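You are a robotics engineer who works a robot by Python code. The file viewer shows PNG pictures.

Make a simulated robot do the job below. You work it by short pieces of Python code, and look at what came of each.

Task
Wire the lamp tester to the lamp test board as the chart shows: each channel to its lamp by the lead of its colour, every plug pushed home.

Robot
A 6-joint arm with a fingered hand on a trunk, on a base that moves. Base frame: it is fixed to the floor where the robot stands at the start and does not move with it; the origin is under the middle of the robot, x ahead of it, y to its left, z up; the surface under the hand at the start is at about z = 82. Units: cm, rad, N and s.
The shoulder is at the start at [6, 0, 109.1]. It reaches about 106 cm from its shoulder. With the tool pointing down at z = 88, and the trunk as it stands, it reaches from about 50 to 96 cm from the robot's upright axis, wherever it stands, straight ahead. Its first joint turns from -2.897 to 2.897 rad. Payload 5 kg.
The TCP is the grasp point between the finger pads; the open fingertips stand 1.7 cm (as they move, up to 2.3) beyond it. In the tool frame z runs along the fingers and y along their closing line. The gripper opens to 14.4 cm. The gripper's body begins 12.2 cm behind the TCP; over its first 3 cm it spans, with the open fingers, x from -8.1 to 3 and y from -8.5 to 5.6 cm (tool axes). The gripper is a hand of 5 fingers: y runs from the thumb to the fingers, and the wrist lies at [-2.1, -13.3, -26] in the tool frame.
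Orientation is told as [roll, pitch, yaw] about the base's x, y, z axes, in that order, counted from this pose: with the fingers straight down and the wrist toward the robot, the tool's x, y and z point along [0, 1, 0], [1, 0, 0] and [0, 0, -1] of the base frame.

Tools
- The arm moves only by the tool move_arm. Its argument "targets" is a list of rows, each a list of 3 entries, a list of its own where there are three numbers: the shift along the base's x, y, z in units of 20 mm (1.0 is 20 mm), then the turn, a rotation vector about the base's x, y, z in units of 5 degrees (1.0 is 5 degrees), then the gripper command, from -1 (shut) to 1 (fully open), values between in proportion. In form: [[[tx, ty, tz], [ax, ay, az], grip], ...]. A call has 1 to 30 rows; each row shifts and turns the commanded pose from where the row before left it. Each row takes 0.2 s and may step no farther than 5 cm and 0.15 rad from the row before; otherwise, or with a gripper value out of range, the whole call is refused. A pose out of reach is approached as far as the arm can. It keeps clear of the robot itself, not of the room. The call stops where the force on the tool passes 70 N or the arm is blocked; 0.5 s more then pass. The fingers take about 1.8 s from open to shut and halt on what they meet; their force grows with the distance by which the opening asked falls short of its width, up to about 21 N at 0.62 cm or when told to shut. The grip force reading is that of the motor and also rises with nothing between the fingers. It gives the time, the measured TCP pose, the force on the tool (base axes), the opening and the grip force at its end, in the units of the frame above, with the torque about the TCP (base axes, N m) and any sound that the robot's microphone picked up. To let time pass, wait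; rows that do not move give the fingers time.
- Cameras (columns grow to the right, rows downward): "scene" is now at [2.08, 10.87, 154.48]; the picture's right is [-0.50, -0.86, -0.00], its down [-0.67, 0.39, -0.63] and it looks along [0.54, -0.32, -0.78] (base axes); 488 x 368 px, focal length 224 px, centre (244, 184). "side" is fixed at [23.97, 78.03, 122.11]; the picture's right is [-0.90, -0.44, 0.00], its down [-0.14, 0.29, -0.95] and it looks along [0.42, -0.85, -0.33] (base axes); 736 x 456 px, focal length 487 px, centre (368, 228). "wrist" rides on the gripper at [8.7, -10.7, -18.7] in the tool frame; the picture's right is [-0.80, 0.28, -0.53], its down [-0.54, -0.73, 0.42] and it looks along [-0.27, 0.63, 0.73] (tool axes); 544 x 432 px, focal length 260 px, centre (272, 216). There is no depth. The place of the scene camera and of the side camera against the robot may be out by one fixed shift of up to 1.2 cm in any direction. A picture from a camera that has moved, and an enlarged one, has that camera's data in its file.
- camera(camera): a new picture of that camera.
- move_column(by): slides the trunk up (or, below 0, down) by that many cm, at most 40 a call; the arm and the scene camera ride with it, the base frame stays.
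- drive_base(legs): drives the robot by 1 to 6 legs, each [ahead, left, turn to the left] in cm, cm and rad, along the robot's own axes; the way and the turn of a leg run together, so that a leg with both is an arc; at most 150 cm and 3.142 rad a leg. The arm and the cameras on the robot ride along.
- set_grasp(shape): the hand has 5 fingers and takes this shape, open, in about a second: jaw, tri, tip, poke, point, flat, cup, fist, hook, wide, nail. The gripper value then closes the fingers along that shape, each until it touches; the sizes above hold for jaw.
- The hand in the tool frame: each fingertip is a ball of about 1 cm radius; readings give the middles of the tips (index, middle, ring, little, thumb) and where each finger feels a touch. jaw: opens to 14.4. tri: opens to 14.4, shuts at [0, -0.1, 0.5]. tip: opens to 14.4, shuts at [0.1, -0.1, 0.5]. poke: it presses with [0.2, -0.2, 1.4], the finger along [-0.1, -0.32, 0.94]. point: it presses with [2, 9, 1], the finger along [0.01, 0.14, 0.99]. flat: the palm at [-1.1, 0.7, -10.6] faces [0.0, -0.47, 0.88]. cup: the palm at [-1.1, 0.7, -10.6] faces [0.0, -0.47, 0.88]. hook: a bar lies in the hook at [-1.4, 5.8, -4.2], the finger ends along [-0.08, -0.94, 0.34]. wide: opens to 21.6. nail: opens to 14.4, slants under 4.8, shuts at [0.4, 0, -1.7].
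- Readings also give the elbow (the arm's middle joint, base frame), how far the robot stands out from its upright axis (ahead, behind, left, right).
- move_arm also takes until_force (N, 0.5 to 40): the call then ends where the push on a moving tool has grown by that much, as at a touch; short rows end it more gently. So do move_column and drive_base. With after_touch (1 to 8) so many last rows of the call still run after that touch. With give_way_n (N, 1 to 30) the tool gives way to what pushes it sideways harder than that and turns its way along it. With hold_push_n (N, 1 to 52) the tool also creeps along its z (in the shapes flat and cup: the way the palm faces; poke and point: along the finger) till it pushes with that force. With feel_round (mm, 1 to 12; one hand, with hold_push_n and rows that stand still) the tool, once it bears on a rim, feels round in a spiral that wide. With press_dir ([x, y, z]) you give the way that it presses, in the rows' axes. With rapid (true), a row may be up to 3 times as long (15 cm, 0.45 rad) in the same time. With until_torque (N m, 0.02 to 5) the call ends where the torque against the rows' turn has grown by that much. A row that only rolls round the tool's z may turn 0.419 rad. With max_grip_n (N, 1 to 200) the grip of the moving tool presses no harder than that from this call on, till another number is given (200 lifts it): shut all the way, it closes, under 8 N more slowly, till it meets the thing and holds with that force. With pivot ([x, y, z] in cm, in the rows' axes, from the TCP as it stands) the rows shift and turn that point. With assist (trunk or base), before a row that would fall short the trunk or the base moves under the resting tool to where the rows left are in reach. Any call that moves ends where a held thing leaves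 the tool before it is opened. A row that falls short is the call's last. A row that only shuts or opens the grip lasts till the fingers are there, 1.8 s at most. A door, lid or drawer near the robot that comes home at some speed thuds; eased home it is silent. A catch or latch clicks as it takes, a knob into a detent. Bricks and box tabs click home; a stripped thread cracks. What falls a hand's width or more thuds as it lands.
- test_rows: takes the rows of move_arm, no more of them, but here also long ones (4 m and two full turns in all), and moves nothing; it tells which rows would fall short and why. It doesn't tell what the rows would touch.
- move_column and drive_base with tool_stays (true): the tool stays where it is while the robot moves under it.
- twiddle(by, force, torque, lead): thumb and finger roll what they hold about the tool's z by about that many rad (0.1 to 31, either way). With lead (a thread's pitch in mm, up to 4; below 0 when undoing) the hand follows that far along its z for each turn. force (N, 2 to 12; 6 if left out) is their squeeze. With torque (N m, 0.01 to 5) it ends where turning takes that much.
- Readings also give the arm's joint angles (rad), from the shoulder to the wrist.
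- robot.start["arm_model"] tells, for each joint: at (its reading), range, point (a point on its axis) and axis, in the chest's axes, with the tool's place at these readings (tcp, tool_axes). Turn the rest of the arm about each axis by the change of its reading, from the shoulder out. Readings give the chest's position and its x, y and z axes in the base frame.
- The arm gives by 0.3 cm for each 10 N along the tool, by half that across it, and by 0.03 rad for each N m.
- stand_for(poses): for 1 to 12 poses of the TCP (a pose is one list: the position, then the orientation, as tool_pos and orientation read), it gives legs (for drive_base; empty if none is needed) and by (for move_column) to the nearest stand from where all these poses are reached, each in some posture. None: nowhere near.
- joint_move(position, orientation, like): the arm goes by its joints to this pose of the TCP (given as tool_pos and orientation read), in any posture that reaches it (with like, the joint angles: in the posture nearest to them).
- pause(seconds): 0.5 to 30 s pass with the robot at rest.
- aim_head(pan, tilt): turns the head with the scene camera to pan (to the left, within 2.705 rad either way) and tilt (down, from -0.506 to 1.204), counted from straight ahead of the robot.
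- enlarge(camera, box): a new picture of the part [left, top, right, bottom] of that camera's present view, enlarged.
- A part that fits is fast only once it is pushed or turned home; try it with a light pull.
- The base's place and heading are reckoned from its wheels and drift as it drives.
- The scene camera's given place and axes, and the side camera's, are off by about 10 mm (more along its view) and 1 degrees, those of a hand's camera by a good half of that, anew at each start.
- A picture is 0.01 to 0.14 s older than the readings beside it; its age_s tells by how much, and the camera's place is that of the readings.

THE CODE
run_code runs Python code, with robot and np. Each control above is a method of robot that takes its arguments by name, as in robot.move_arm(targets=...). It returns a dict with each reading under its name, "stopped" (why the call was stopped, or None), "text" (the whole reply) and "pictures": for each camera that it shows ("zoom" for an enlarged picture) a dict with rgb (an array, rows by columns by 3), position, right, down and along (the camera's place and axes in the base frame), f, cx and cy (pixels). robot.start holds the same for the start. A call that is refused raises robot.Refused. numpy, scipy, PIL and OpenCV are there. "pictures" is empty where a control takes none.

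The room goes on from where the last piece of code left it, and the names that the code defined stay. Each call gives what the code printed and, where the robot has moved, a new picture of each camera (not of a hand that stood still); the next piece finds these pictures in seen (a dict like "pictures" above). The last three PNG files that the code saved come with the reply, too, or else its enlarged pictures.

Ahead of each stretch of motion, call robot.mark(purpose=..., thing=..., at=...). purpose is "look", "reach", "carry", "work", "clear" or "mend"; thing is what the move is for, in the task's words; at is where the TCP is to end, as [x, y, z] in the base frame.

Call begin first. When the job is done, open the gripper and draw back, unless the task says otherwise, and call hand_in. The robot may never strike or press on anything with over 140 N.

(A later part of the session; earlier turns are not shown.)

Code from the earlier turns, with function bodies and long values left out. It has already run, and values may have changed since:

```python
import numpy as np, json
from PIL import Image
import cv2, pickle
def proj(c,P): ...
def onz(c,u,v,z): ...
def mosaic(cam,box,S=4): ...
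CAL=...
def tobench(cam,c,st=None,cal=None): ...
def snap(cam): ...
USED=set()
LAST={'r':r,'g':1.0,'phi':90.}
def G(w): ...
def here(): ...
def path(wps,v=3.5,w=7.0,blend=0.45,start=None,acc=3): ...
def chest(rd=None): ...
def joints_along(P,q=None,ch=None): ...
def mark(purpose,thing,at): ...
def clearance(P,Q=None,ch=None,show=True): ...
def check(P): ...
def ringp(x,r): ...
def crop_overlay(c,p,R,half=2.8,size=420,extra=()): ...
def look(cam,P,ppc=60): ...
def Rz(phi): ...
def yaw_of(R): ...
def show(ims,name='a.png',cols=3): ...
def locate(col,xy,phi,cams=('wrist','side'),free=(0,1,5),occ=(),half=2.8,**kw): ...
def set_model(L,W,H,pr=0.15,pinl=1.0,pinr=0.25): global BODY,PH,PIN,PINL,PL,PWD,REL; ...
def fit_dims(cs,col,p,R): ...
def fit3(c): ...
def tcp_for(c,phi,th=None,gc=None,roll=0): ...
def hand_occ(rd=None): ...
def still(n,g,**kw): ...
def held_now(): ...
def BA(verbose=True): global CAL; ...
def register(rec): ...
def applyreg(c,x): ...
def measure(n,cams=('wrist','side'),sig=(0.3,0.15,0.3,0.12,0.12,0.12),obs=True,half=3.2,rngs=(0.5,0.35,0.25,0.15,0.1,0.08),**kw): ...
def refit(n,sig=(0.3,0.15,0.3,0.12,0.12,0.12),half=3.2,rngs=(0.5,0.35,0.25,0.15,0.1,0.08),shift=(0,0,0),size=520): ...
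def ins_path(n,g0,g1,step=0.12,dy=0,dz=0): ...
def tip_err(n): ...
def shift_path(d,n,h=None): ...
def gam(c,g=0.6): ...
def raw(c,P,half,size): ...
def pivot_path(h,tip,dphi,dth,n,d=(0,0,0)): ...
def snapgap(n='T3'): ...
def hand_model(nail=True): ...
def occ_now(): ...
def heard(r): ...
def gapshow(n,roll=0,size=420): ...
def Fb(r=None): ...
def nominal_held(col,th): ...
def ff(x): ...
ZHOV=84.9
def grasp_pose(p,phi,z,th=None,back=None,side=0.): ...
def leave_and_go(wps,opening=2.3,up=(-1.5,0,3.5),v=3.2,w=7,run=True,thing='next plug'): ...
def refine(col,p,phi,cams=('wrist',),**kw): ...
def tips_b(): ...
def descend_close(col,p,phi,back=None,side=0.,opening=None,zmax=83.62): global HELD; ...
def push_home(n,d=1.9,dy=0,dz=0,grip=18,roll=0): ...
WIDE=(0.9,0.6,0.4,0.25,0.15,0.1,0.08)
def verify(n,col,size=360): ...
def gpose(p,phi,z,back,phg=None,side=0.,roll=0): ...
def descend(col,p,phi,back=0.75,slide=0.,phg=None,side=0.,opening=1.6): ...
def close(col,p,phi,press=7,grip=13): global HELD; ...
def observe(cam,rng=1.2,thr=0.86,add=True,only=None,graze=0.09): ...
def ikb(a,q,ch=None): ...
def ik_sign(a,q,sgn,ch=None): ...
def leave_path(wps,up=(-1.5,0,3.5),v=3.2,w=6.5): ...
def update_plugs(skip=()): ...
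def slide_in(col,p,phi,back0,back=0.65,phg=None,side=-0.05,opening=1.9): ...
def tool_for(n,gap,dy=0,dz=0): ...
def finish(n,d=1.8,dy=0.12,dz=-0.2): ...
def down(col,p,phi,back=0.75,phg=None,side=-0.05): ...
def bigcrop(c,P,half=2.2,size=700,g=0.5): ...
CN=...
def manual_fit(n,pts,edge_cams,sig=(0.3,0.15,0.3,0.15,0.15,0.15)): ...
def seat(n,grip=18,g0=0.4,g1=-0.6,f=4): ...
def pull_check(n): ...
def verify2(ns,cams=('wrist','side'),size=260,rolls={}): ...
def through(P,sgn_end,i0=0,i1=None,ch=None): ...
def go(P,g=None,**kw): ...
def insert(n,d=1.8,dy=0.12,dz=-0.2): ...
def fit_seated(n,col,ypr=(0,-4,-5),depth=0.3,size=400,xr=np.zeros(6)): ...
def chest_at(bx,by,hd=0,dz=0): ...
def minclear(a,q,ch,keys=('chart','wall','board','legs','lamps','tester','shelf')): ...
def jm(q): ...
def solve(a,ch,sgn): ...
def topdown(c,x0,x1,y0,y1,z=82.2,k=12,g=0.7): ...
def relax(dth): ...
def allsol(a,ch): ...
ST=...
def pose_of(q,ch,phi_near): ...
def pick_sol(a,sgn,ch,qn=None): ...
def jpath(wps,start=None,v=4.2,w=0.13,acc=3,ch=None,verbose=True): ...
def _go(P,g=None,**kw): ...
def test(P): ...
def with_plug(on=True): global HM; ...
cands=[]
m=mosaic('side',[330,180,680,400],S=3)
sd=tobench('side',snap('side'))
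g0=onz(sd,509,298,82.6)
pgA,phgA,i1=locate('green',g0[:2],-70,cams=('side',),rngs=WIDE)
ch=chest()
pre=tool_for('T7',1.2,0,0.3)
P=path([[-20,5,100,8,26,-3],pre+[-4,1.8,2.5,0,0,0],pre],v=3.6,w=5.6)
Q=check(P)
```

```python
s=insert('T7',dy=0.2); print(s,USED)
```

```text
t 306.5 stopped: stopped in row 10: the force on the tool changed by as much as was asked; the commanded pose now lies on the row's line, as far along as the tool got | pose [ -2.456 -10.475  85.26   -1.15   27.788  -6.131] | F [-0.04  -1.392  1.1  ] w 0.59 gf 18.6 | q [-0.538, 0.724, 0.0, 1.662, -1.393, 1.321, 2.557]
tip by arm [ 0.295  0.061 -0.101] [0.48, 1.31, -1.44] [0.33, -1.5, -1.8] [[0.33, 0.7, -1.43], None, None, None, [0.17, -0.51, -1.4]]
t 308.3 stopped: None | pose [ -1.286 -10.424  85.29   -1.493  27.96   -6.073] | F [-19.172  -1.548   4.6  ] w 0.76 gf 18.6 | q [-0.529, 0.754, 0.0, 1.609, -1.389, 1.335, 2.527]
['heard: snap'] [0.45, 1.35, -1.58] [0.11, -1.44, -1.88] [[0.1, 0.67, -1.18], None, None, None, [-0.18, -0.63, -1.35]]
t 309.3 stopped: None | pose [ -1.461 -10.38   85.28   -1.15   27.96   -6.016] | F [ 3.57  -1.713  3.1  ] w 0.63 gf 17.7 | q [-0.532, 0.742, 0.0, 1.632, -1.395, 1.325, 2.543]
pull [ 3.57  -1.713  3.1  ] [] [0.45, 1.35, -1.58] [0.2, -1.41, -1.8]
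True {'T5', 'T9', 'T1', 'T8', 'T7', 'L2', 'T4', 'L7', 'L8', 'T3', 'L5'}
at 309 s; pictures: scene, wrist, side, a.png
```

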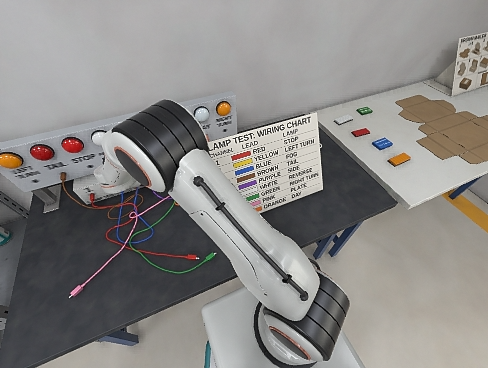

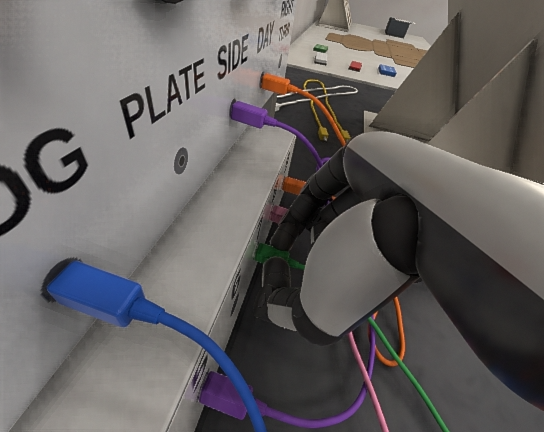

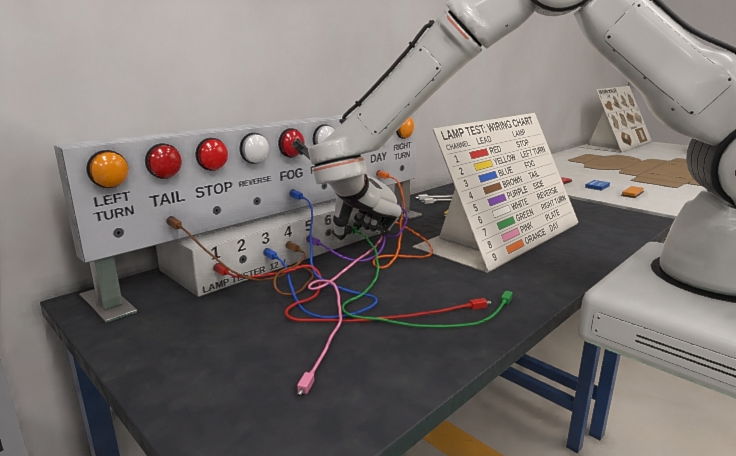

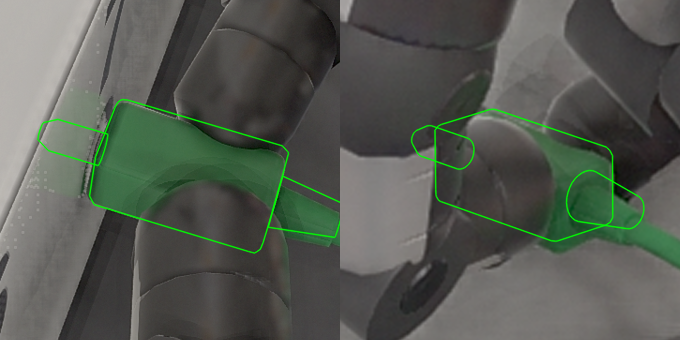

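```python
pgA,phgA,i1=locate('green',(pgA+[0.3,-0.3,0])[:2],-70,cams=('scene','side'),rngs=WIDE); show(i1)
ch=chest(); ROLL=0
for th in(24,28):
  TH=th
  for ph in(phgA-10,phgA-5,phgA):
    a=gpose(pgA,ph,83.3,0.8); print(th,round(ph),[(q.round(2)[[0,1,3,4,5,6]].tolist(),minclear(a,q,ch)[0]) for q in allsol(a,ch)])
```

```text
fit green n [91, 56] inl 0.94 moved [-0.035  0.276 -0.075]
  -> [-38.656 -12.313  82.6  ] -74.3
24 -84 [([-0.59, 0.54, 2.04, -2.68, -1.56, 1.1], 9.1), ([-0.59, 0.54, 2.04, -0.46, 1.56, -2.96], 9.1)]
24 -79 [([-0.62, 0.53, 2.06, -2.72, -1.55, 1.06], 9.5), ([-0.62, 0.53, 2.06, -0.49, 1.55, -2.99], 9.5)]
24 -74 [([-0.66, 0.52, 2.08, -2.77, -1.53, 1.03], 9.9), ([-0.66, 0.52, 2.08, -0.52, 1.53, -3.0], 9.9)]
28 -84 [([-0.62, 0.58, 2.02, -2.69, -1.59, 1.18], 9.1), ([-0.62, 0.58, 2.02, -0.5, 1.59, -2.91], 9.1)]
28 -79 [([-0.65, 0.57, 2.03, -2.74, -1.58, 1.15], 9.5), ([-0.65, 0.57, 2.03, -0.53, 1.58, -2.93], 9.5)]
28 -74 [([-0.69, 0.56, 2.05, -2.78, -1.57, 1.11], 10.0), ([-0.69, 0.56, 2.05, -0.56, 1.57, -2.95], 10.0)]
at 309 s; pictures: a.png
```

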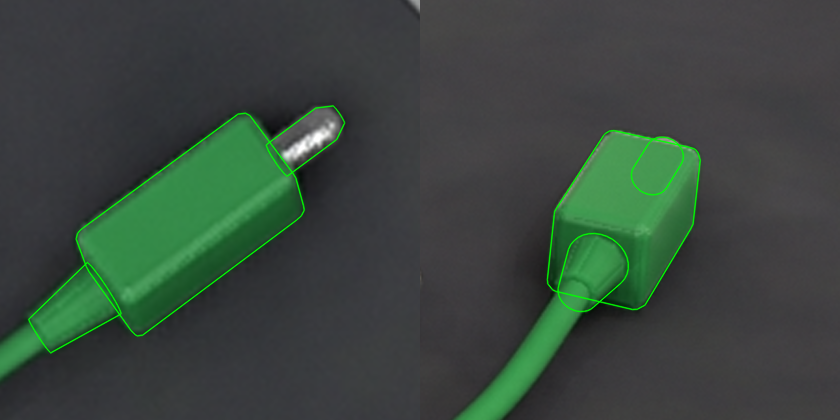

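```python
TH=26; ROLL=0; phgA=phgA%360
hov=gpose(pgA,phgA,ZHOV+0.2,0.9)
def leave_j(wps,up=(-1.5,0,3.5),**kw):
    h=here(); pre=np.array([h,h+[0.1,0,0,0,0,0],h+[0.2,0,0.02,0,0,0],h+[0.2,0,0.15,0,0,0]]); Qp,_=joints_along(pre)
    qu=ikb(pre[-1]+np.r_[up,0,0,0],Qp[-1])[0]
    P,Q=jpath([qu]+list(wps),start=(pre[-1],Qp[-1]),**kw)
    return np.vstack([pre[:-1],P]),np.vstack([Qp[:-1],Q])
P,Q=leave_j([([-16,-4,96,25,22,0],1),([-25,2,95,135,20,0],-1),([-35,-5,91,220,24,0],-1),(hov+[0,0.5,2.5,-10,0,0],-1),(hov,-1)],up=(-1.5,0.3,3.2),w=0.14)
print(np.c_[P,Q[:,[0,1,3,4,5,6]]][::3].round(2)); test(P); print(test(P[:31])); show([np.zeros((10,10,3),np.uint8)])
```

```text
rows 40 margin 0.11 joint 5 tilt 20.0 28.0 roll -6.0 2.0
clear: [(-0.2, 'indextip', 'plugs', 0), (0.3, 'thumbtip', 'plugs', 0), (0.5, 'index', 'plugs', 0), (0.7, 'indextip', 'tester', 0), (0.7, 'thumbtip', 'tester', 0), (0.8, 'thumb', 'tester', 0), (1.3, 'index', 'tester', 0), (1.8, 'curled', 'plugs', 0), (2.0, 'thumbtip', 'table', 40)]
[[ -1.46 -10.38  85.28  -1.15  27.96  -6.02  -0.53   0.74   1.63  -1.39   1.32   2.54]
 [ -1.26 -10.38  85.43  -1.15  27.96  -6.02  -0.53   0.74   1.62  -1.39   1.33   2.53]
 [ -5.72  -8.54  92.05   3.34  26.63  -4.87  -0.58   0.52   1.78  -1.35   1.34   2.44]
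 [-15.82  -4.47  96.04  22.99  22.12  -0.27  -0.69   0.17   2.12  -1.25   1.13   2.3 ]
 [-13.41  -0.1   96.2   46.83  23.87  -0.18  -0.62   0.12   2.18  -1.32   0.73   2.22]
 [-11.58   2.22  97.    70.57  25.05  -3.11  -0.49   0.1    2.21  -1.46   0.29   2.18]
 [-13.8    3.02  96.79  94.57  23.07  -4.42  -0.35   0.09   2.23  -1.63  -0.14   2.15]
 [-19.69   2.48  95.69 118.48  20.61  -2.32  -0.25   0.09   2.24  -1.78  -0.54   2.11]
 [-27.21   1.93  94.8  142.27  20.11   0.81  -0.23   0.09   2.23  -1.88  -0.88   2.06]
 [-32.21   1.05  94.24 166.2   21.96   2.19  -0.24   0.17   2.15  -1.95  -1.2    1.98]
 [-34.58  -1.18  93.4  190.14  24.22   1.44  -0.27   0.3    2.02  -2.01  -1.49   1.87]
 [-34.99  -4.24  91.67 214.07  24.71  -0.2   -0.32   0.43   1.89  -2.1   -1.72   1.73]
 [-36.49  -7.05  88.99 237.89  23.26   1.57  -0.42   0.45   1.92  -2.29  -1.73   1.51]
 [-38.37  -9.81  86.93 261.86  24.93   1.43  -0.55   0.46   1.99  -2.5   -1.71   1.31]
 [-38.74 -11.78  84.24 283.06  26.08  -0.09  -0.66   0.49   2.06  -2.72  -1.63   1.12]]
test: every row is in reach
test: every row is in reach
True
at 309 s; pictures: scene, wrist, side, a.png
```

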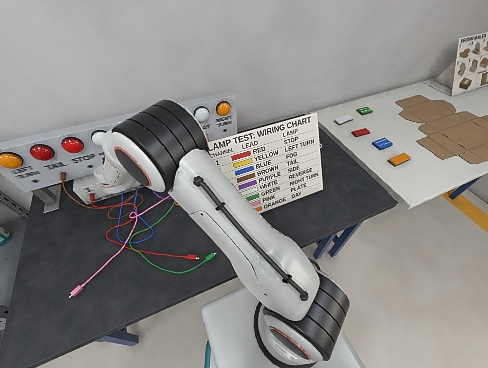

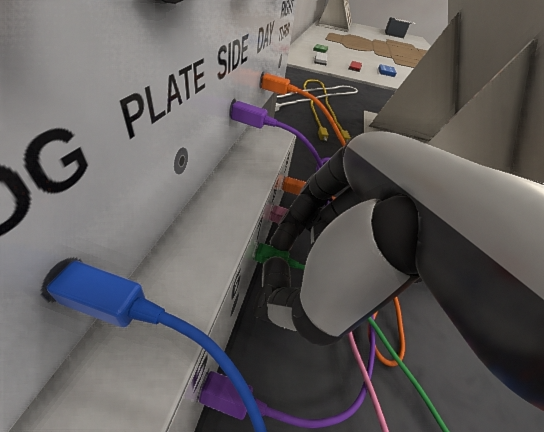

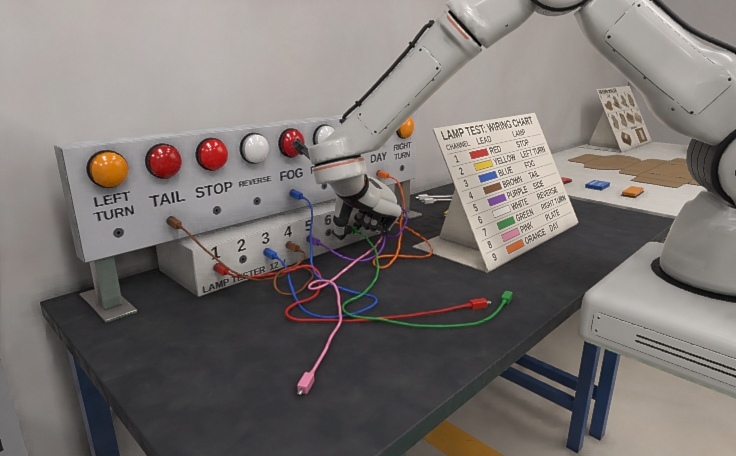

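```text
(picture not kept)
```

```python
P,Q=leave_j([([-14.5,-4,97,28,22,0],1),([-25,2,95,135,20,0],-1),([-35,-5,91,220,24,0],-1),(hov+[0,0.5,2.5,-10,0,0],-1),(hov,-1)],up=(-1.5,0.3,3.2),w=0.142)
if test(P[:31]):
    mark('reach','green lead plug',hov); r=go(P,G(1.9))
    pgA,phgA,ims=refine('green',pgA,phgA,rngs=WIDE); show(ims)
```

```text
rows 40 margin 0.11 joint 5 tilt 20.0 28.0 roll -6.0 2.0
clear: [(-0.2, 'indextip', 'plugs', 0), (0.3, 'thumbtip', 'plugs', 0), (0.5, 'index', 'plugs', 0), (0.7, 'indextip', 'tester', 0), (0.7, 'thumbtip', 'tester', 0), (0.8, 'thumb', 'tester', 0), (1.3, 'index', 'tester', 0), (1.8, 'curled', 'plugs', 0), (2.0, 'thumbtip', 'table', 40)]
test: every row is in reach
t 320.6 stopped: None | pose [-39.041 -11.881  83.23  285.673  25.898  -0.344] | F [-0.094 -0.033  0.   ] w 2.08 gf 0.0 | q [-0.677, 0.504, 0.0, 2.07, -2.749, -1.595, 1.086]
fit green n [63] inl 0.94 moved [ 0.034 -0.179 -0.012]
  -> [-38.819 -12.394  82.6  ] 285.0
at 321 s; pictures: scene, wrist, side, a.png
```

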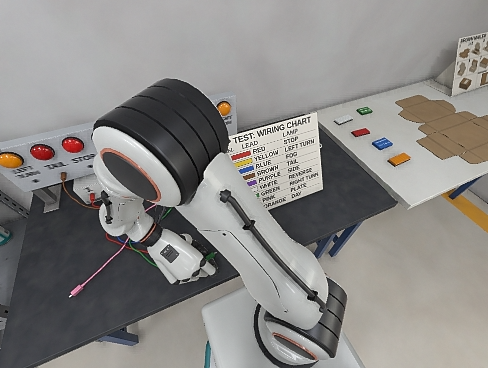

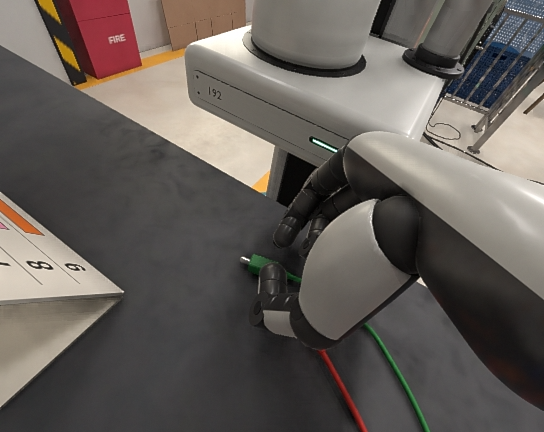

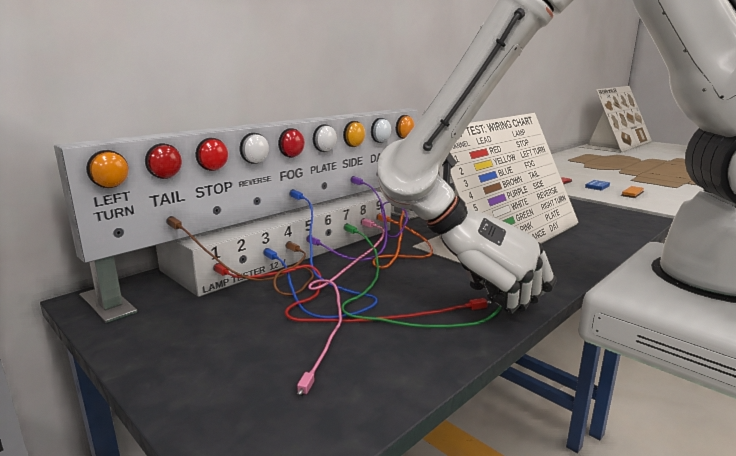

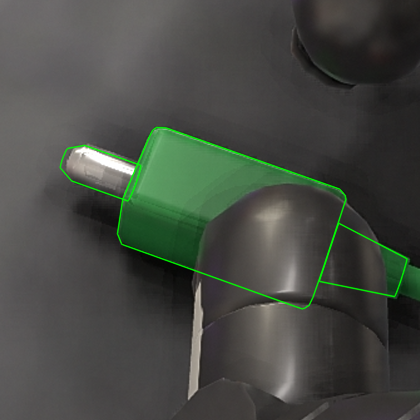

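```python
TH=25.5
ok=down('green',pgA,phgA,0.75); print(ok)
if ok: print(close('green',pgA,phgA))
with_plug(); ROLL=0
a=tool_for('L9',-1.0); print(a); q=pick_sol(a,1,chest()); print(q); o=clearance(np.array([a]),np.array([q]))
pre=tool_for('L9',1.2,0,0.3); q=pick_sol(pre,1,chest()); o=clearance(np.array([pre]),np.array([q]))
```

```text
t 321.8 stopped: None | pose [-38.819 -12.089  81.81  285.157  25.955   0.344] | F [0.117 0.571 0.   ] w 2.08 gf 0.1 | q [-0.667, 0.531, 0.0, 2.073, -2.773, -1.545, 1.073]
tips z [83.353 83.604] behind centre [ 0.706 -0.092] touch None
True
t 323.5 stopped: None | pose [-38.854 -12.081  81.28  285.157  25.84    0.458] | F [ 0.793 -0.145  4.1  ] w 1.14 gf 13.1 | q [-0.668, 0.541, 0.0, 2.072, -2.777, -1.532, 1.068]
tips z [83.068 83.173] [0.47, 1.28, -1.77] [0.37, -1.55, -1.91] touch [[0.24, 0.97, -1.47], None, None, None, [0.23, -1.02, -1.48]]
fit green n [69] inl 0.93 moved [-0.021 -0.005  0.068  0.021]
pc [ 0.846  0.042 -1.079] ypr in hand [1.063 0.308 3.463] grip behind centre 0.71
True
[  3.361 -34.342  93.765  -1.063  25.808   0.   ]
[-0.057  0.514  0.     1.705 -1.269  0.973  2.226]
clear: [(-0.4, 'plug', 'board', 0), (1.0, 'thumbtip', 'board', 0), (1.1, 'indextip', 'board', 0), (1.1, 'thumb', 'board', 0), (1.5, 'index', 'board', 0), (1.5, 'palm', 'lamps', 0), (2.0, 'thumb', 'plugs', 0), (2.0, 'thumbtip', 'plugs', 0), (2.2, 'thumb', 'lamps', 0)]
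clear: [(1.2, 'plug', 'board', 0), (2.5, 'thumb', 'plugs', 0), (2.6, 'thumbtip', 'plugs', 0), (2.7, 'flange', 'chart', 0), (3.2, 'thumbtip', 'board', 0), (3.2, 'wrist', 'chart', 0), (3.3, 'indextip', 'board', 0), (3.3, 'thumb', 'board', 0), (3.6, 'palm', 'lamps', 0)]
at 324 s; pictures: scene, wrist, side, a.png
```

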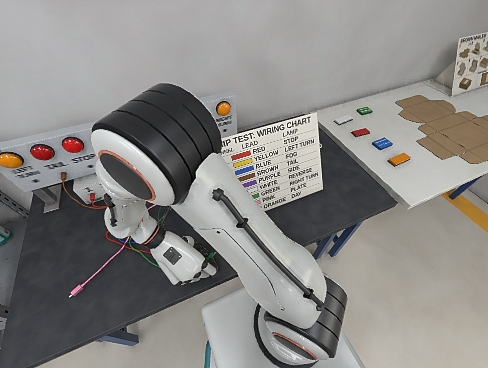

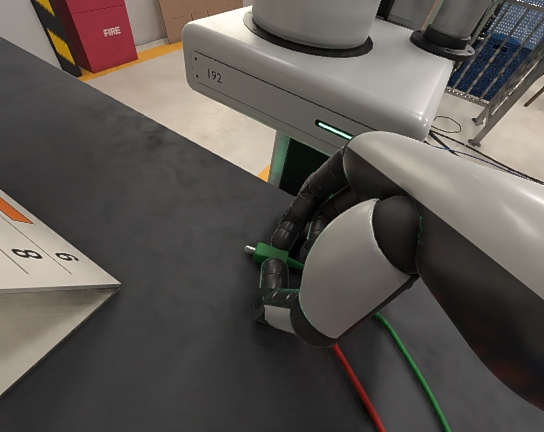

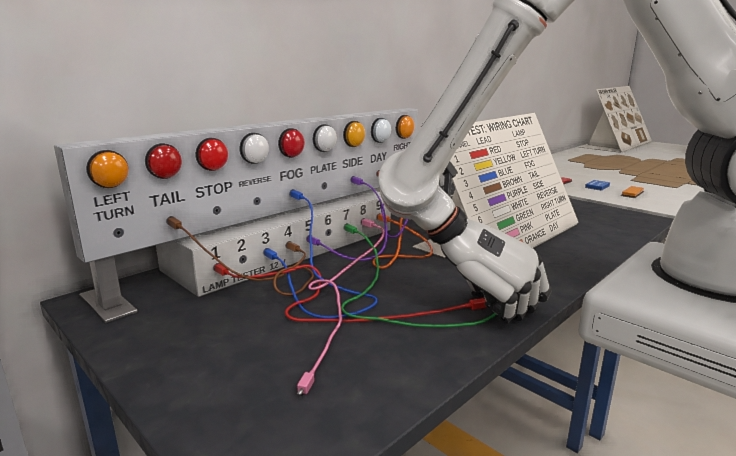

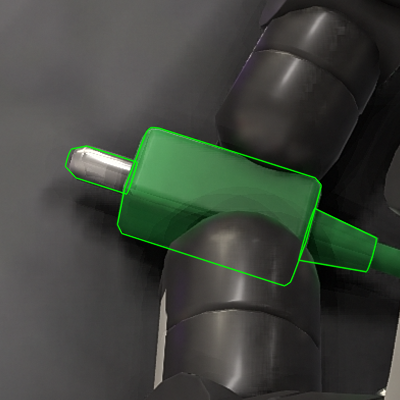

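```python
h=here(); pre=tool_for('L9',1.2,0,0.3)
wps=[(h+[0,0.2,3.5,-4,0,0],-1),([-35,-5,92,220,24,0],-1),([-25,2,96,135,20,0],-1),([-12,-7,99,25,22,0],1),([-2.5,-25,99.5,2,23,0],1),(pre+[-0.6,0.6,1.6,0,-1,0],1),(pre,1)]
P,Q=jpath(wps,w=0.142,v=3.4)
print(np.c_[P,Q[:,[0,1,3,4,5,6]]][::3].round(2)); test(P[:31]); test(P); show([np.zeros((10,10,3),np.uint8)])
```

```text
rows 45 margin 0.1 joint 5 tilt 19.0 26.0 roll -8.0 3.0
clear: [(-1.6, 'palm', 'chart', 37), (-0.3, 'curled', 'chart', 37), (-0.2, 'plug', 'table', 0), (-0.1, 'indextip', 'table', 0), (-0.1, 'thumbtip', 'table', 0), (0.5, 'thumb', 'table', 0), (0.9, 'index', 'table', 0), (1.1, 'plug', 'board', 45), (1.8, 'curled', 'table', 0)]
[[-38.85 -12.08  81.28 285.16  25.84   0.46  -0.67   0.54   2.07  -2.78  -1.53   1.07]
 [-39.27 -11.27  85.66 273.8   25.72   0.73  -0.61   0.46   2.04  -2.62  -1.67   1.2 ]
 [-38.2   -8.48  88.16 249.68  24.21   1.53  -0.48   0.45   1.96  -2.39  -1.73   1.41]
 [-35.41  -5.6   91.18 225.57  23.42   0.42  -0.36   0.44   1.88  -2.17  -1.76   1.63]
 [-34.99  -2.85  93.84 201.62  25.22   1.23  -0.29   0.35   1.94  -2.04  -1.65   1.85]
 [-33.87  -0.14  95.   177.54  24.06   3.13  -0.25   0.22   2.07  -1.99  -1.38   1.99]
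 [-30.28   1.59  95.54 153.4   21.71   2.62  -0.23   0.11   2.18  -1.94  -1.06   2.09]
 [-22.95   2.07  96.22 129.63  19.65  -1.16  -0.23   0.07   2.22  -1.86  -0.72   2.12]
 [-14.83   1.81  97.76 105.93  20.25  -5.9   -0.28   0.08   2.21  -1.73  -0.33   2.13]
 [ -9.41  -0.29  99.18  81.7   22.94  -7.72  -0.35   0.09   2.19  -1.58   0.07   2.14]
 [ -7.98  -3.58  99.54  57.51  24.79  -5.7   -0.45   0.1    2.16  -1.43   0.49   2.14]
 [-10.8   -6.46  98.9   33.91  23.15  -1.43  -0.54   0.12   2.11  -1.27   0.91   2.14]
 [ -7.92 -11.49 100.26  16.87  23.15   0.15  -0.48   0.2    1.95  -1.22   1.13   2.13]
 [ -3.46 -20.48 100.47   6.42  23.65   0.15  -0.31   0.28   1.84  -1.21   1.15   2.11]
 [ -1.22 -29.97  98.05  -0.88  23.35  -0.09  -0.14   0.37   1.79  -1.22   1.11   2.13]
 [  1.17 -34.34  94.07  -1.06  25.81  -0.    -0.06   0.46   1.79  -1.28   0.96   2.26]]
test: every row is in reach
test: every row is in reach
at 324 s; pictures: scene, wrist, side, a.png
```

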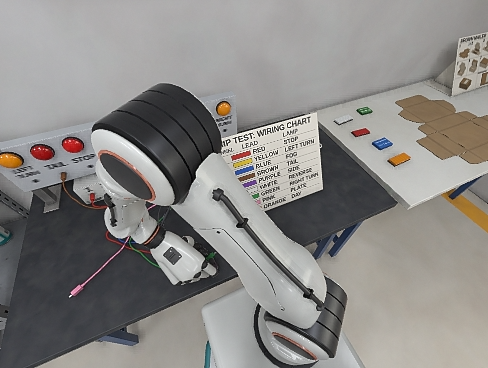

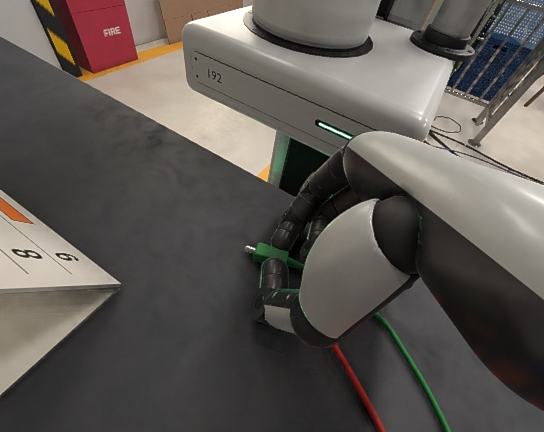

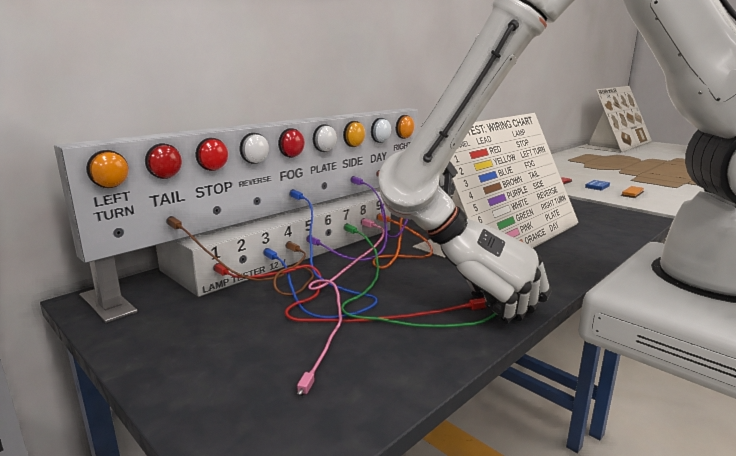

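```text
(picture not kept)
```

```python
wps=[(h+[0,0.2,3.5,-4,0,0],-1),([-35,-4,92,220,24,0],-1),([-26,5,96,135,20,0],-1),([-11,0,99,28,20,0],1),([-2.8,-11.5,98.6,5,18,0],1),([-1.6,-25,98.4,0,19,0],1),(pre+[-0.8,0.8,1.9,0,-3,0],1),(pre,1)]
P,Q=jpath(wps,w=0.142,v=3.4)
o=clearance(P[8:-3],Q[8:-3])
print(np.c_[P,Q[:,[0,1,3,4,5,6]]][24::2].round(2)); test(P[:31]); test(P); show([np.zeros((10,10,3),np.uint8)])
```

```text
rows 47 margin 0.1 joint 5 tilt 18.0 26.0 roll -8.0 4.0
clear: [(-0.2, 'plug', 'table', 0), (-0.1, 'indextip', 'table', 0), (-0.1, 'thumbtip', 'table', 0), (0.5, 'thumb', 'table', 0), (0.9, 'index', 'table', 0), (1.1, 'plug', 'board', 47), (1.8, 'curled', 'table', 0), (1.9, 'palm', 'chart', 41), (2.5, 'thumb', 'plugs', 47)]
clear: [(1.9, 'palm', 'chart', 33), (2.9, 'plug', 'board', 36), (3.2, 'thumb', 'lamps', 36), (3.3, 'plug', 'plugs', 35), (3.4, 'curled', 'chart', 32), (3.7, 'index', 'lamps', 36), (3.7, 'thumbtip', 'plugs', 36), (3.8, 'plug', 'lamps', 32), (3.8, 'thumb', 'plugs', 36)]
[[-15.64   5.45  98.04 106.56  20.48  -6.42  -0.36   0.08   2.2   -1.72  -0.27   2.14]
 [-11.36   4.96  99.29  90.47  22.57  -8.14  -0.42   0.1    2.17  -1.61   0.     2.13]
 [ -8.79   3.88 100.03  74.26  24.59  -7.66  -0.49   0.12   2.13  -1.49   0.29   2.12]
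 [ -8.21   2.53 100.02  58.33  25.21  -5.22  -0.56   0.16   2.07  -1.37   0.58   2.11]
 [ -9.49   1.29  99.42  42.81  23.52  -1.92  -0.63   0.2    2.    -1.26   0.87   2.09]
 [-10.95  -0.1   99.02  27.38  19.87  -0.02  -0.67   0.27   1.89  -1.19   1.18   2.06]
 [ -6.45  -4.75  98.94  14.71  18.47  -0.13  -0.57   0.39   1.71  -1.18   1.34   2.02]
 [ -3.07 -10.51  98.62   6.    18.01  -0.01  -0.47   0.46   1.61  -1.18   1.4    1.99]
 [ -2.02 -17.12  98.85   1.63  18.38   0.03  -0.36   0.44   1.63  -1.18   1.37   1.99]
 [ -1.66 -23.81  98.64   0.21  18.99   0.01  -0.25   0.41   1.7   -1.18   1.27   2.  ]
 [ -0.68 -30.31  97.34  -1.19  20.44  -0.06  -0.13   0.41   1.73  -1.19   1.15   2.04]
 [  0.9  -34.19  94.76  -1.04  24.72  -0.05  -0.06   0.45   1.77  -1.26   0.99   2.21]]
test: every row is in reach
test: every row is in reach
at 324 s; pictures: scene, wrist, side, a.png
```

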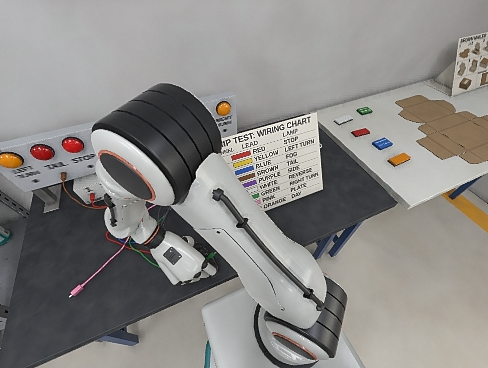

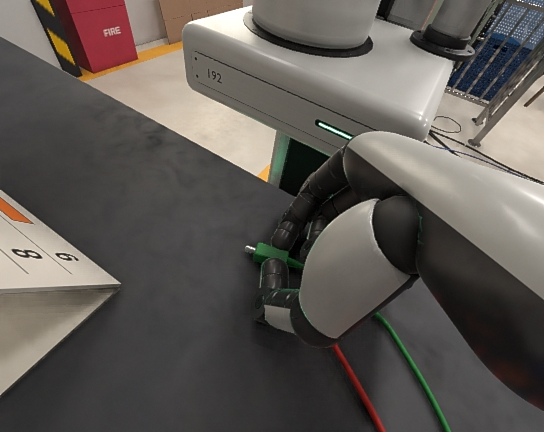

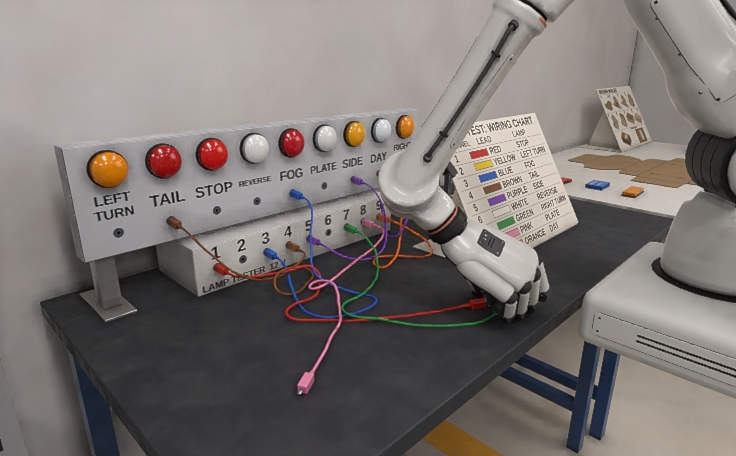

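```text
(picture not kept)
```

```python
wps=[(h+[0,0.2,3.5,-4,0,0],-1),([-35,-4,92,220,24,0],-1),([-26,3,96,135,20,0],-1),([-10.5,-1.5,99,28,20,0],1),([-2.5,-11.5,98.6,5,18,0],1),([-1.2,-25,98.4,0,19,0],1),(pre+[-0.7,0.8,1.9,0,-3,0],1),(pre,1)]
P,Q=jpath(wps,w=0.142,v=3.4); o=clearance(P[8:-3],Q[8:-3])
if o[0][0]>1.7 and test(P[:31]):
    mark('carry','green lead plug',pre); r=go(P,-1)
    if not r['stopped']: measure('L9')
```

```text
rows 47 margin 0.1 joint 5 tilt 18.0 26.0 roll -8.0 3.0
clear: [(-0.2, 'plug', 'table', 0), (-0.1, 'indextip', 'table', 0), (-0.1, 'thumbtip', 'table', 0), (0.5, 'thumb', 'table', 0), (0.9, 'index', 'table', 0), (1.1, 'plug', 'board', 47), (1.8, 'curled', 'table', 0), (2.3, 'palm', 'chart', 41), (2.5, 'thumb', 'plugs', 47)]
clear: [(2.3, 'palm', 'chart', 33), (2.6, 'plug', 'board', 36), (3.0, 'thumb', 'lamps', 36), (3.1, 'plug', 'plugs', 35), (3.5, 'index', 'lamps', 36), (3.5, 'plug', 'lamps', 32), (3.5, 'thumbtip', 'plugs', 36), (3.6, 'thumb', 'plugs', 36), (3.7, 'curled', 'chart', 32)]
test: every row is in reach
t 333.9 stopped: None | pose [  1.182 -34.265  93.96   -0.978  25.497   0.   ] | F [ 0.066 -0.189 -0.4  ] w 0.66 gf 6.0 | q [-0.061, 0.457, 0.0, 1.787, -1.281, 0.963, 2.251]
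wrist sees ['L9']
reg [-0.03   0.049 -0.032  0.001  0.001 -0.   ]
fit green n [66, 17] inl 0.94 moved [-0.029  0.006 -0.255 -0.059  0.043 -0.058]
tip - socket [-1.208 -0.032 -0.179] yaw,pitch(down),roll [-3.188  2.902 -0.035] pc [ 0.709  0.021 -0.863]
at 334 s; pictures: scene, wrist, side, a.png
```

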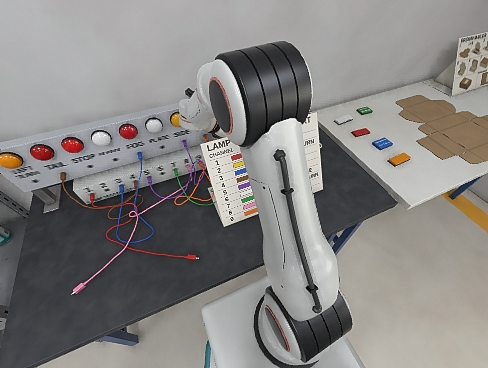

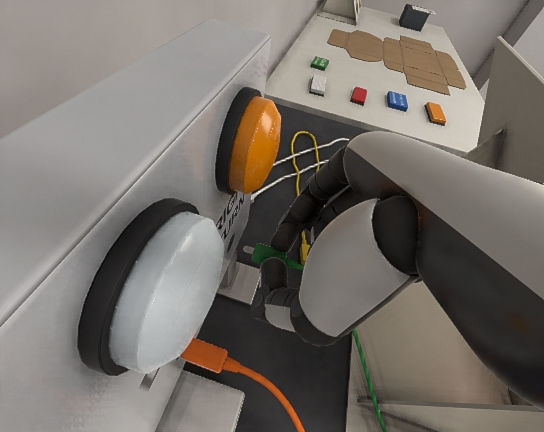

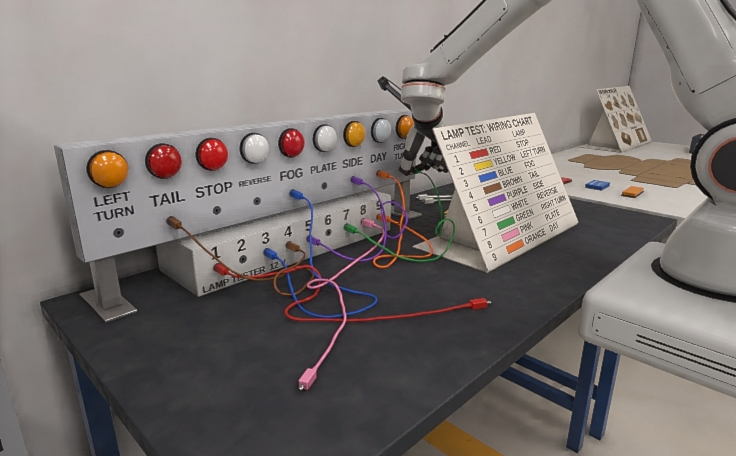

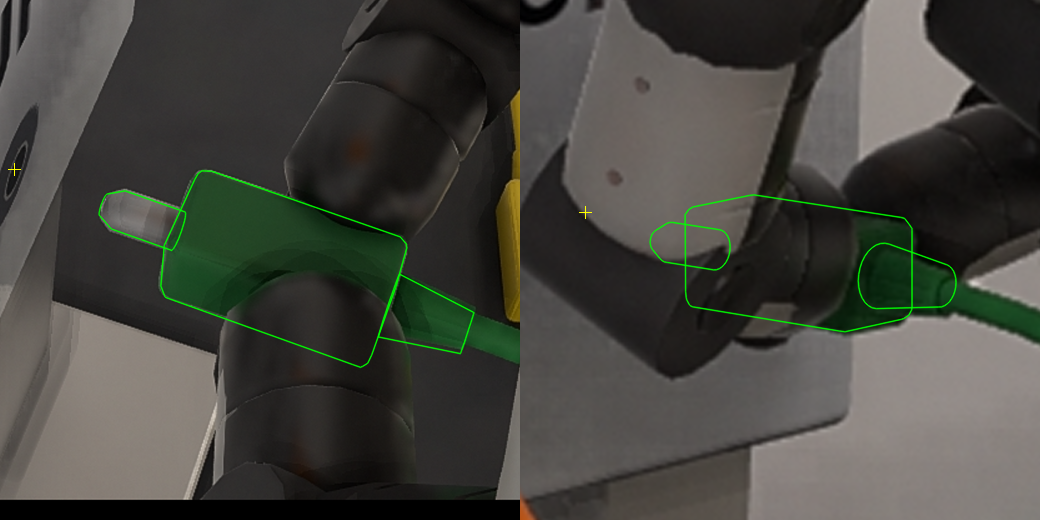

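```python
pp,RR=held_now(); b=bigcrop(LAST['cs'][1],pp-RR[:,0]*1.5,1.6,600,0.45)
im=b['rgb'].copy()
for k in('trr','brl','brr','rel'):
    u=proj(b,RR@np.array(CN[k])+pp); print(k,u); cv2.circle(im,tuple(int(x) for x in u),3,(255,255,0),-1)
show([im])
```

```text
trr [348.843 176.621]
brl [201.045 415.844]
brr [348.866 383.536]
rel [418.465 318.845]
at 334 s; pictures: a.png
```

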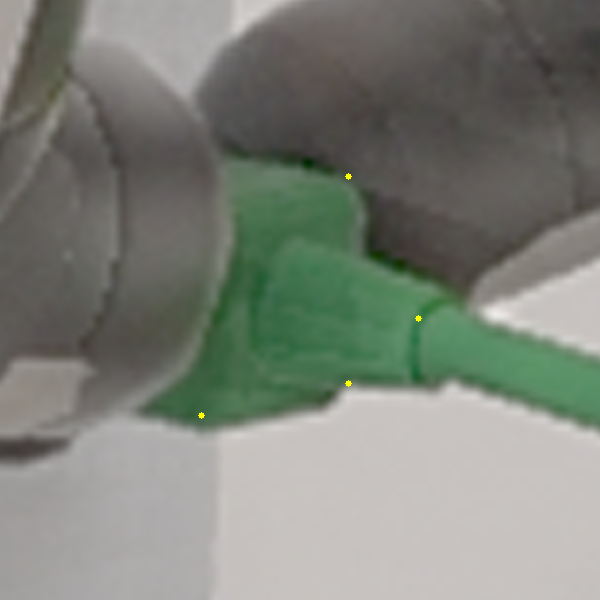

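```python
manual_fit('L9',[(b,{'rel':(438,343),'trr':(352,188),'brl':(205,423),'brr':(338,396)})],[LAST['cs'][0]])
with_plug(False); a=tool_for('L9',-1.0); print(a); o=clearance(np.array([a]))
if a[4]<24.5: relax(24.5-a[4])
s=insert('L9',dy=0.2,dz=-0.15); print(s,USED)
```

```text
tip - socket [-1.205  0.069 -0.007] ypr [-1.094 -0.877 -0.396] pc [ 0.714  0.006 -0.879]
[  3.37  -34.384  94.008   0.116  24.62    0.   ]
clear: [(1.0, 'indextip', 'board', 0), (1.0, 'thumbtip', 'board', 0), (1.2, 'thumb', 'board', 0), (1.3, 'palm', 'lamps', 0), (1.4, 'index', 'board', 0), (2.0, 'thumb', 'lamps', 0), (2.1, 'thumb', 'plugs', 0), (2.1, 'thumbtip', 'plugs', 0), (2.5, 'index', 'lamps', 0)]
t 336.6 stopped: stopped in row 10: the force on the tool changed by as much as was asked; the commanded pose now lies on the row's line, as far along as the tool got | pose [  2.625 -34.479  94.     -0.061  24.866   0.057] | F [1.326 0.148 0.3  ] w 0.66 gf 16.4 | q [-0.052, 0.489, 0.0, 1.73, -1.258, 0.965, 2.199]
tip by arm [ 0.25  -0.104  0.004] [0.49, 1.31, -1.53] [0.44, -1.54, -1.79] [[0.21, 0.58, -1.25], None, None, None, [0.15, -0.69, -1.45]]
t 338.4 stopped: None | pose [  3.878 -34.547  93.83   -0.462  24.924   0.115] | F [-16.118   1.222   2.9  ] w 0.77 gf 17.9 | q [-0.054, 0.525, 0.0, 1.679, -1.248, 0.983, 2.18]
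['heard: snap'] [0.49, 1.31, -1.53] [0.13, -1.48, -1.78] [[0.16, 0.64, -1.27], None, None, None, [0.14, -0.76, -1.5]]
t 339.5 stopped: None | pose [  3.495 -34.332  93.81   -0.175  24.866   0.057] | F [ 0.235 -2.779  0.   ] w 0.73 gf 9.0 | q [-0.056, 0.513, 0.0, 1.696, -1.251, 0.974, 2.185]
t 340.2 stopped: None | pose [  3.479 -34.285  93.83   -0.061  24.809   0.057] | F [ 2.583 -1.318  0.3  ] w 0.71 gf 15.6 | q [-0.056, 0.51, 0.0, 1.698, -1.25, 0.974, 2.183]
pull [ 2.583 -1.318  0.3  ] [] [0.49, 1.31, -1.53] [0.35, -1.57, -1.78]
True {'T5', 'T9', 'T1', 'T8', 'T7', 'L9', 'L2', 'T4', 'L7', 'L8', 'T3', 'L5'}
at 340 s; pictures: scene, wrist, side, a.png
```

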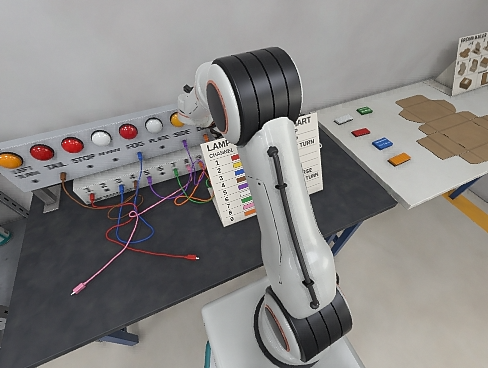

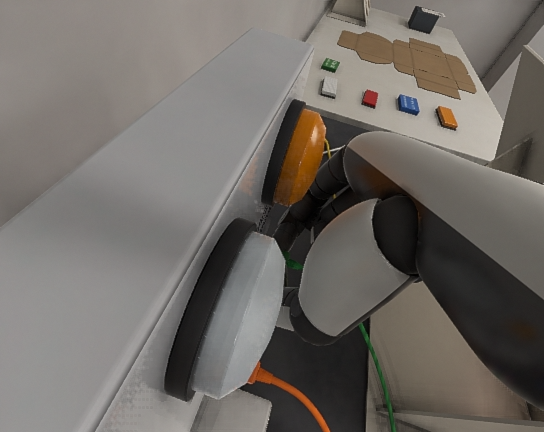

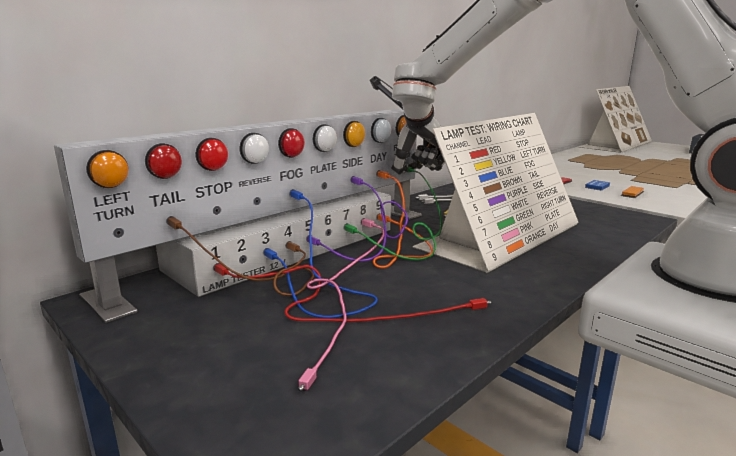

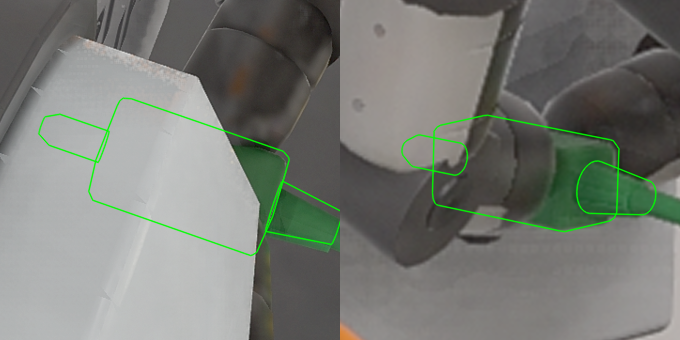

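```python
cS=look('scene',np.array([-6,-76,82.6]),60); SC_U=cS
show([bigcrop(cS,np.array([-6,-76,82.6]),14,800,0.7)['rgb'],topdown(cS,-20,20,-95,-55,k=20)[:800,:800]])
```

```text
at 340 s; pictures: a.png
```

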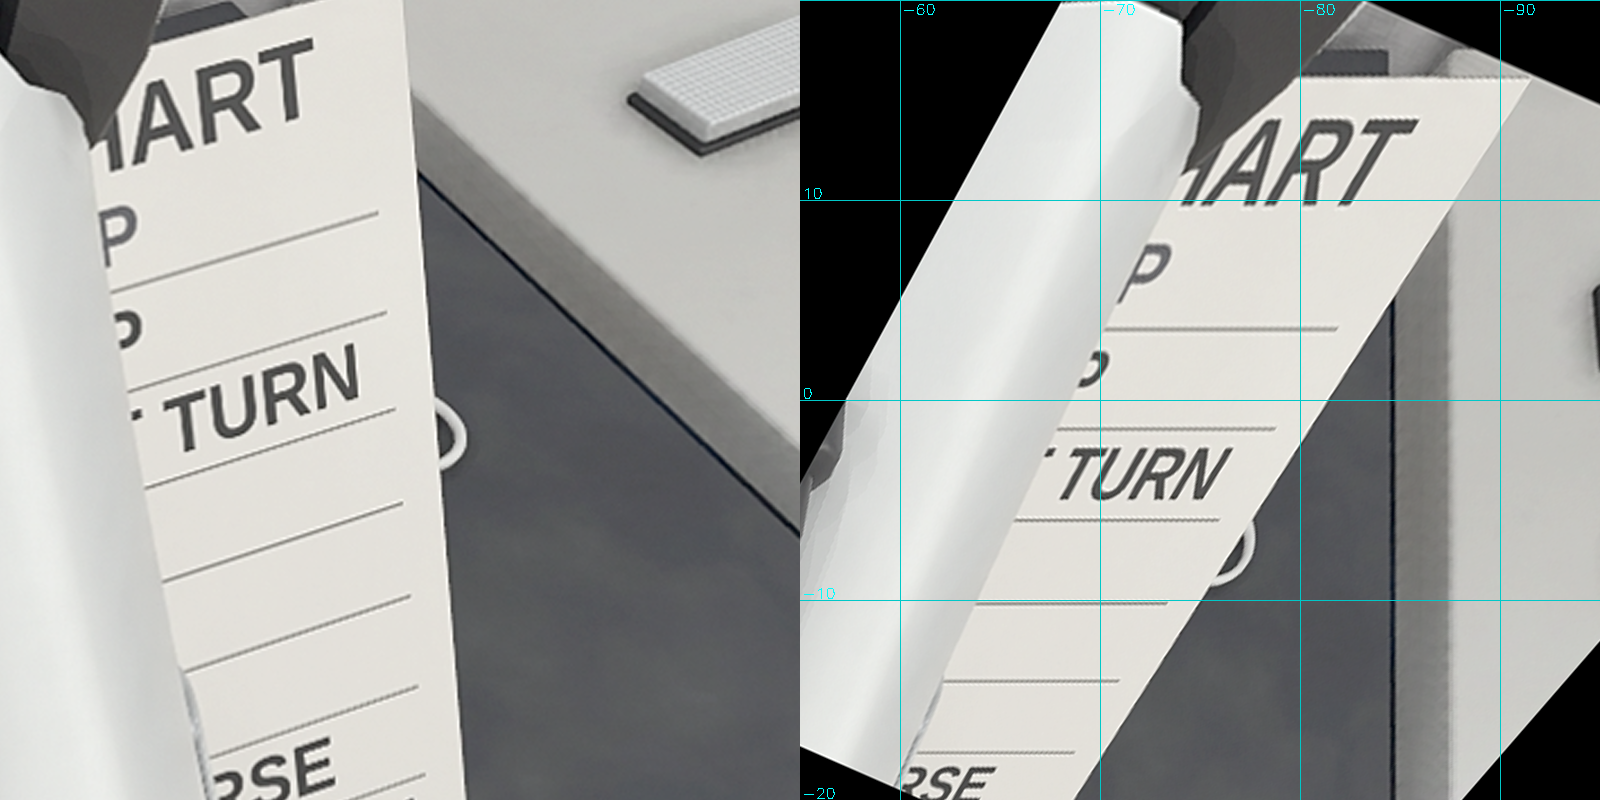

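```python
GT=np.array([0.05,-0.03,0.55])
def tpose(c,phi,th=28,roll=0): return np.r_[tcp_for(c,phi,th,GT,roll),phi,th,roll]
ch=chest(); HMn=hand_model(True); HMt=hand_model(False); HM=HMt
for c in([3,-74,83.1],[-5,-75.5,83.0]):
  for ph in(20,35,50,65):
    for th in(25,35):
        a=tpose(c,ph,th); S=[q for q in allsol(a,ch) if q[6]>0 and q[4]<0.2]
        print(c,ph,th,[(q.round(2)[[0,1,3,4,5,6]].tolist(),minclear(a,q,ch)) for q in S])
HM=HMn
```

```text
[3, -74, 83.1] 20 25 [([0.69, 0.92, 1.28, -0.16, 0.21, 0.73], (-2.0, 'forearm', 'chart'))]
[3, -74, 83.1] 20 35 [([0.74, 0.92, 1.36, -1.59, -0.14, 2.42], (-0.2, 'wrist', 'chart'))]
[3, -74, 83.1] 35 25 [([0.75, 0.98, 1.17, -2.34, -0.37, 3.0], (2.1, 'forearm', 'chart'))]
[3, -74, 83.1] 35 35 [([0.81, 1.0, 1.2, -1.8, -0.45, 2.58], (4.5, 'forearm', 'chart'))]
[3, -74, 83.1] 50 25 [([0.81, 1.09, 0.97, -2.15, -0.67, 2.77], (5.4, 'forearm', 'chart'))]
[3, -74, 83.1] 50 35 [([0.86, 1.15, 0.93, -1.89, -0.8, 2.69], (7.7, 'forearm', 'chart'))]
[3, -74, 83.1] 65 25 [([0.84, 1.3, 0.58, -2.09, -1.05, 2.79], (7.0, 'forearm', 'chart'))]
[3, -74, 83.1] 65 35 [([0.89, 1.56, 0.15, -1.93, -1.31, 3.0], (7.5, 'forearm', 'chart'))]
[-5, -75.5, 83.0] 20 25 []
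[-5, -75.5, 83.0] 20 35 [([0.85, 0.81, 1.57, -1.14, -0.25, 1.94], (3.9, 'wrist', 'chart'))]
[-5, -75.5, 83.0] 35 25 [([0.86, 0.86, 1.4, -1.99, -0.37, 2.56], (5.0, 'camera', 'chart'))]
[-5, -75.5, 83.0] 35 35 [([0.92, 0.9, 1.41, -1.59, -0.52, 2.31], (5.4, 'camera', 'chart'))]
[-5, -75.5, 83.0] 50 25 [([0.91, 0.95, 1.22, -1.98, -0.66, 2.5], (5.6, 'camera', 'chart'))]
[-5, -75.5, 83.0] 50 35 [([0.96, 1.02, 1.17, -1.77, -0.83, 2.47], (7.7, 'camera', 'chart'))]
[-5, -75.5, 83.0] 65 25 [([0.94, 1.1, 0.95, -1.98, -0.99, 2.52], (7.4, 'camera', 'chart'))]
[-5, -75.5, 83.0] 65 35 [([0.98, 1.22, 0.79, -1.84, -1.19, 2.63], (10.5, 'camera', 'chart'))]
at 340 s; pictures: none, as the robot has not moved
```

```python
with_plug(False)
s1=np.array([1.0,-56,103,12,22,0])
P,Q=leave_j([([0.8,-42,101,2,18,0],1),(s1,1)],up=(-1.6,-0.4,3.0),w=0.13,v=3.4)
o=clearance(P[6:],Q[6:]); print(Q[-1])
if o[0][0]>1.5 and test(P):
    mark('reach','yellow lead',[3,-74,83]); r=go(P,G(1.9))
    cY1=look('wrist',np.array([1,-71,82.6]),30)
    Image.fromarray(bigcrop(cY1,np.array([1,-71,82.6]),13,1000,0.7)['rgb']).save('a.png')
```

```text
rows 10 margin 0.83 joint 7 tilt 16.0 25.0 roll -0.0 2.0
clear: [(-0.1, 'indextip', 'plugs', 0), (0.2, 'thumbtip', 'plugs', 0), (0.7, 'indextip', 'board', 0), (0.7, 'thumb', 'lamps', 4), (0.7, 'thumbtip', 'board', 0), (0.8, 'thumb', 'board', 0), (0.8, 'thumbtip', 'lamps', 4), (1.0, 'palm', 'lamps', 0), (1.1, 'index', 'board', 0)]
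clear: [(0.7, 'thumb', 'lamps', 1), (0.8, 'thumbtip', 'lamps', 1), (2.5, 'indextip', 'board', 0), (2.6, 'thumbtip', 'board', 0), (2.7, 'thumb', 'board', 0), (3.1, 'curled', 'lamps', 0), (3.1, 'index', 'board', 0), (3.3, 'indextip', 'lamps', 0), (4.0, 'thumbtip', 'plugs', 0)]
[ 0.389  0.395  0.     1.614 -0.834  0.656  1.406]
at 340 s; pictures: none, as the robot has not moved
```

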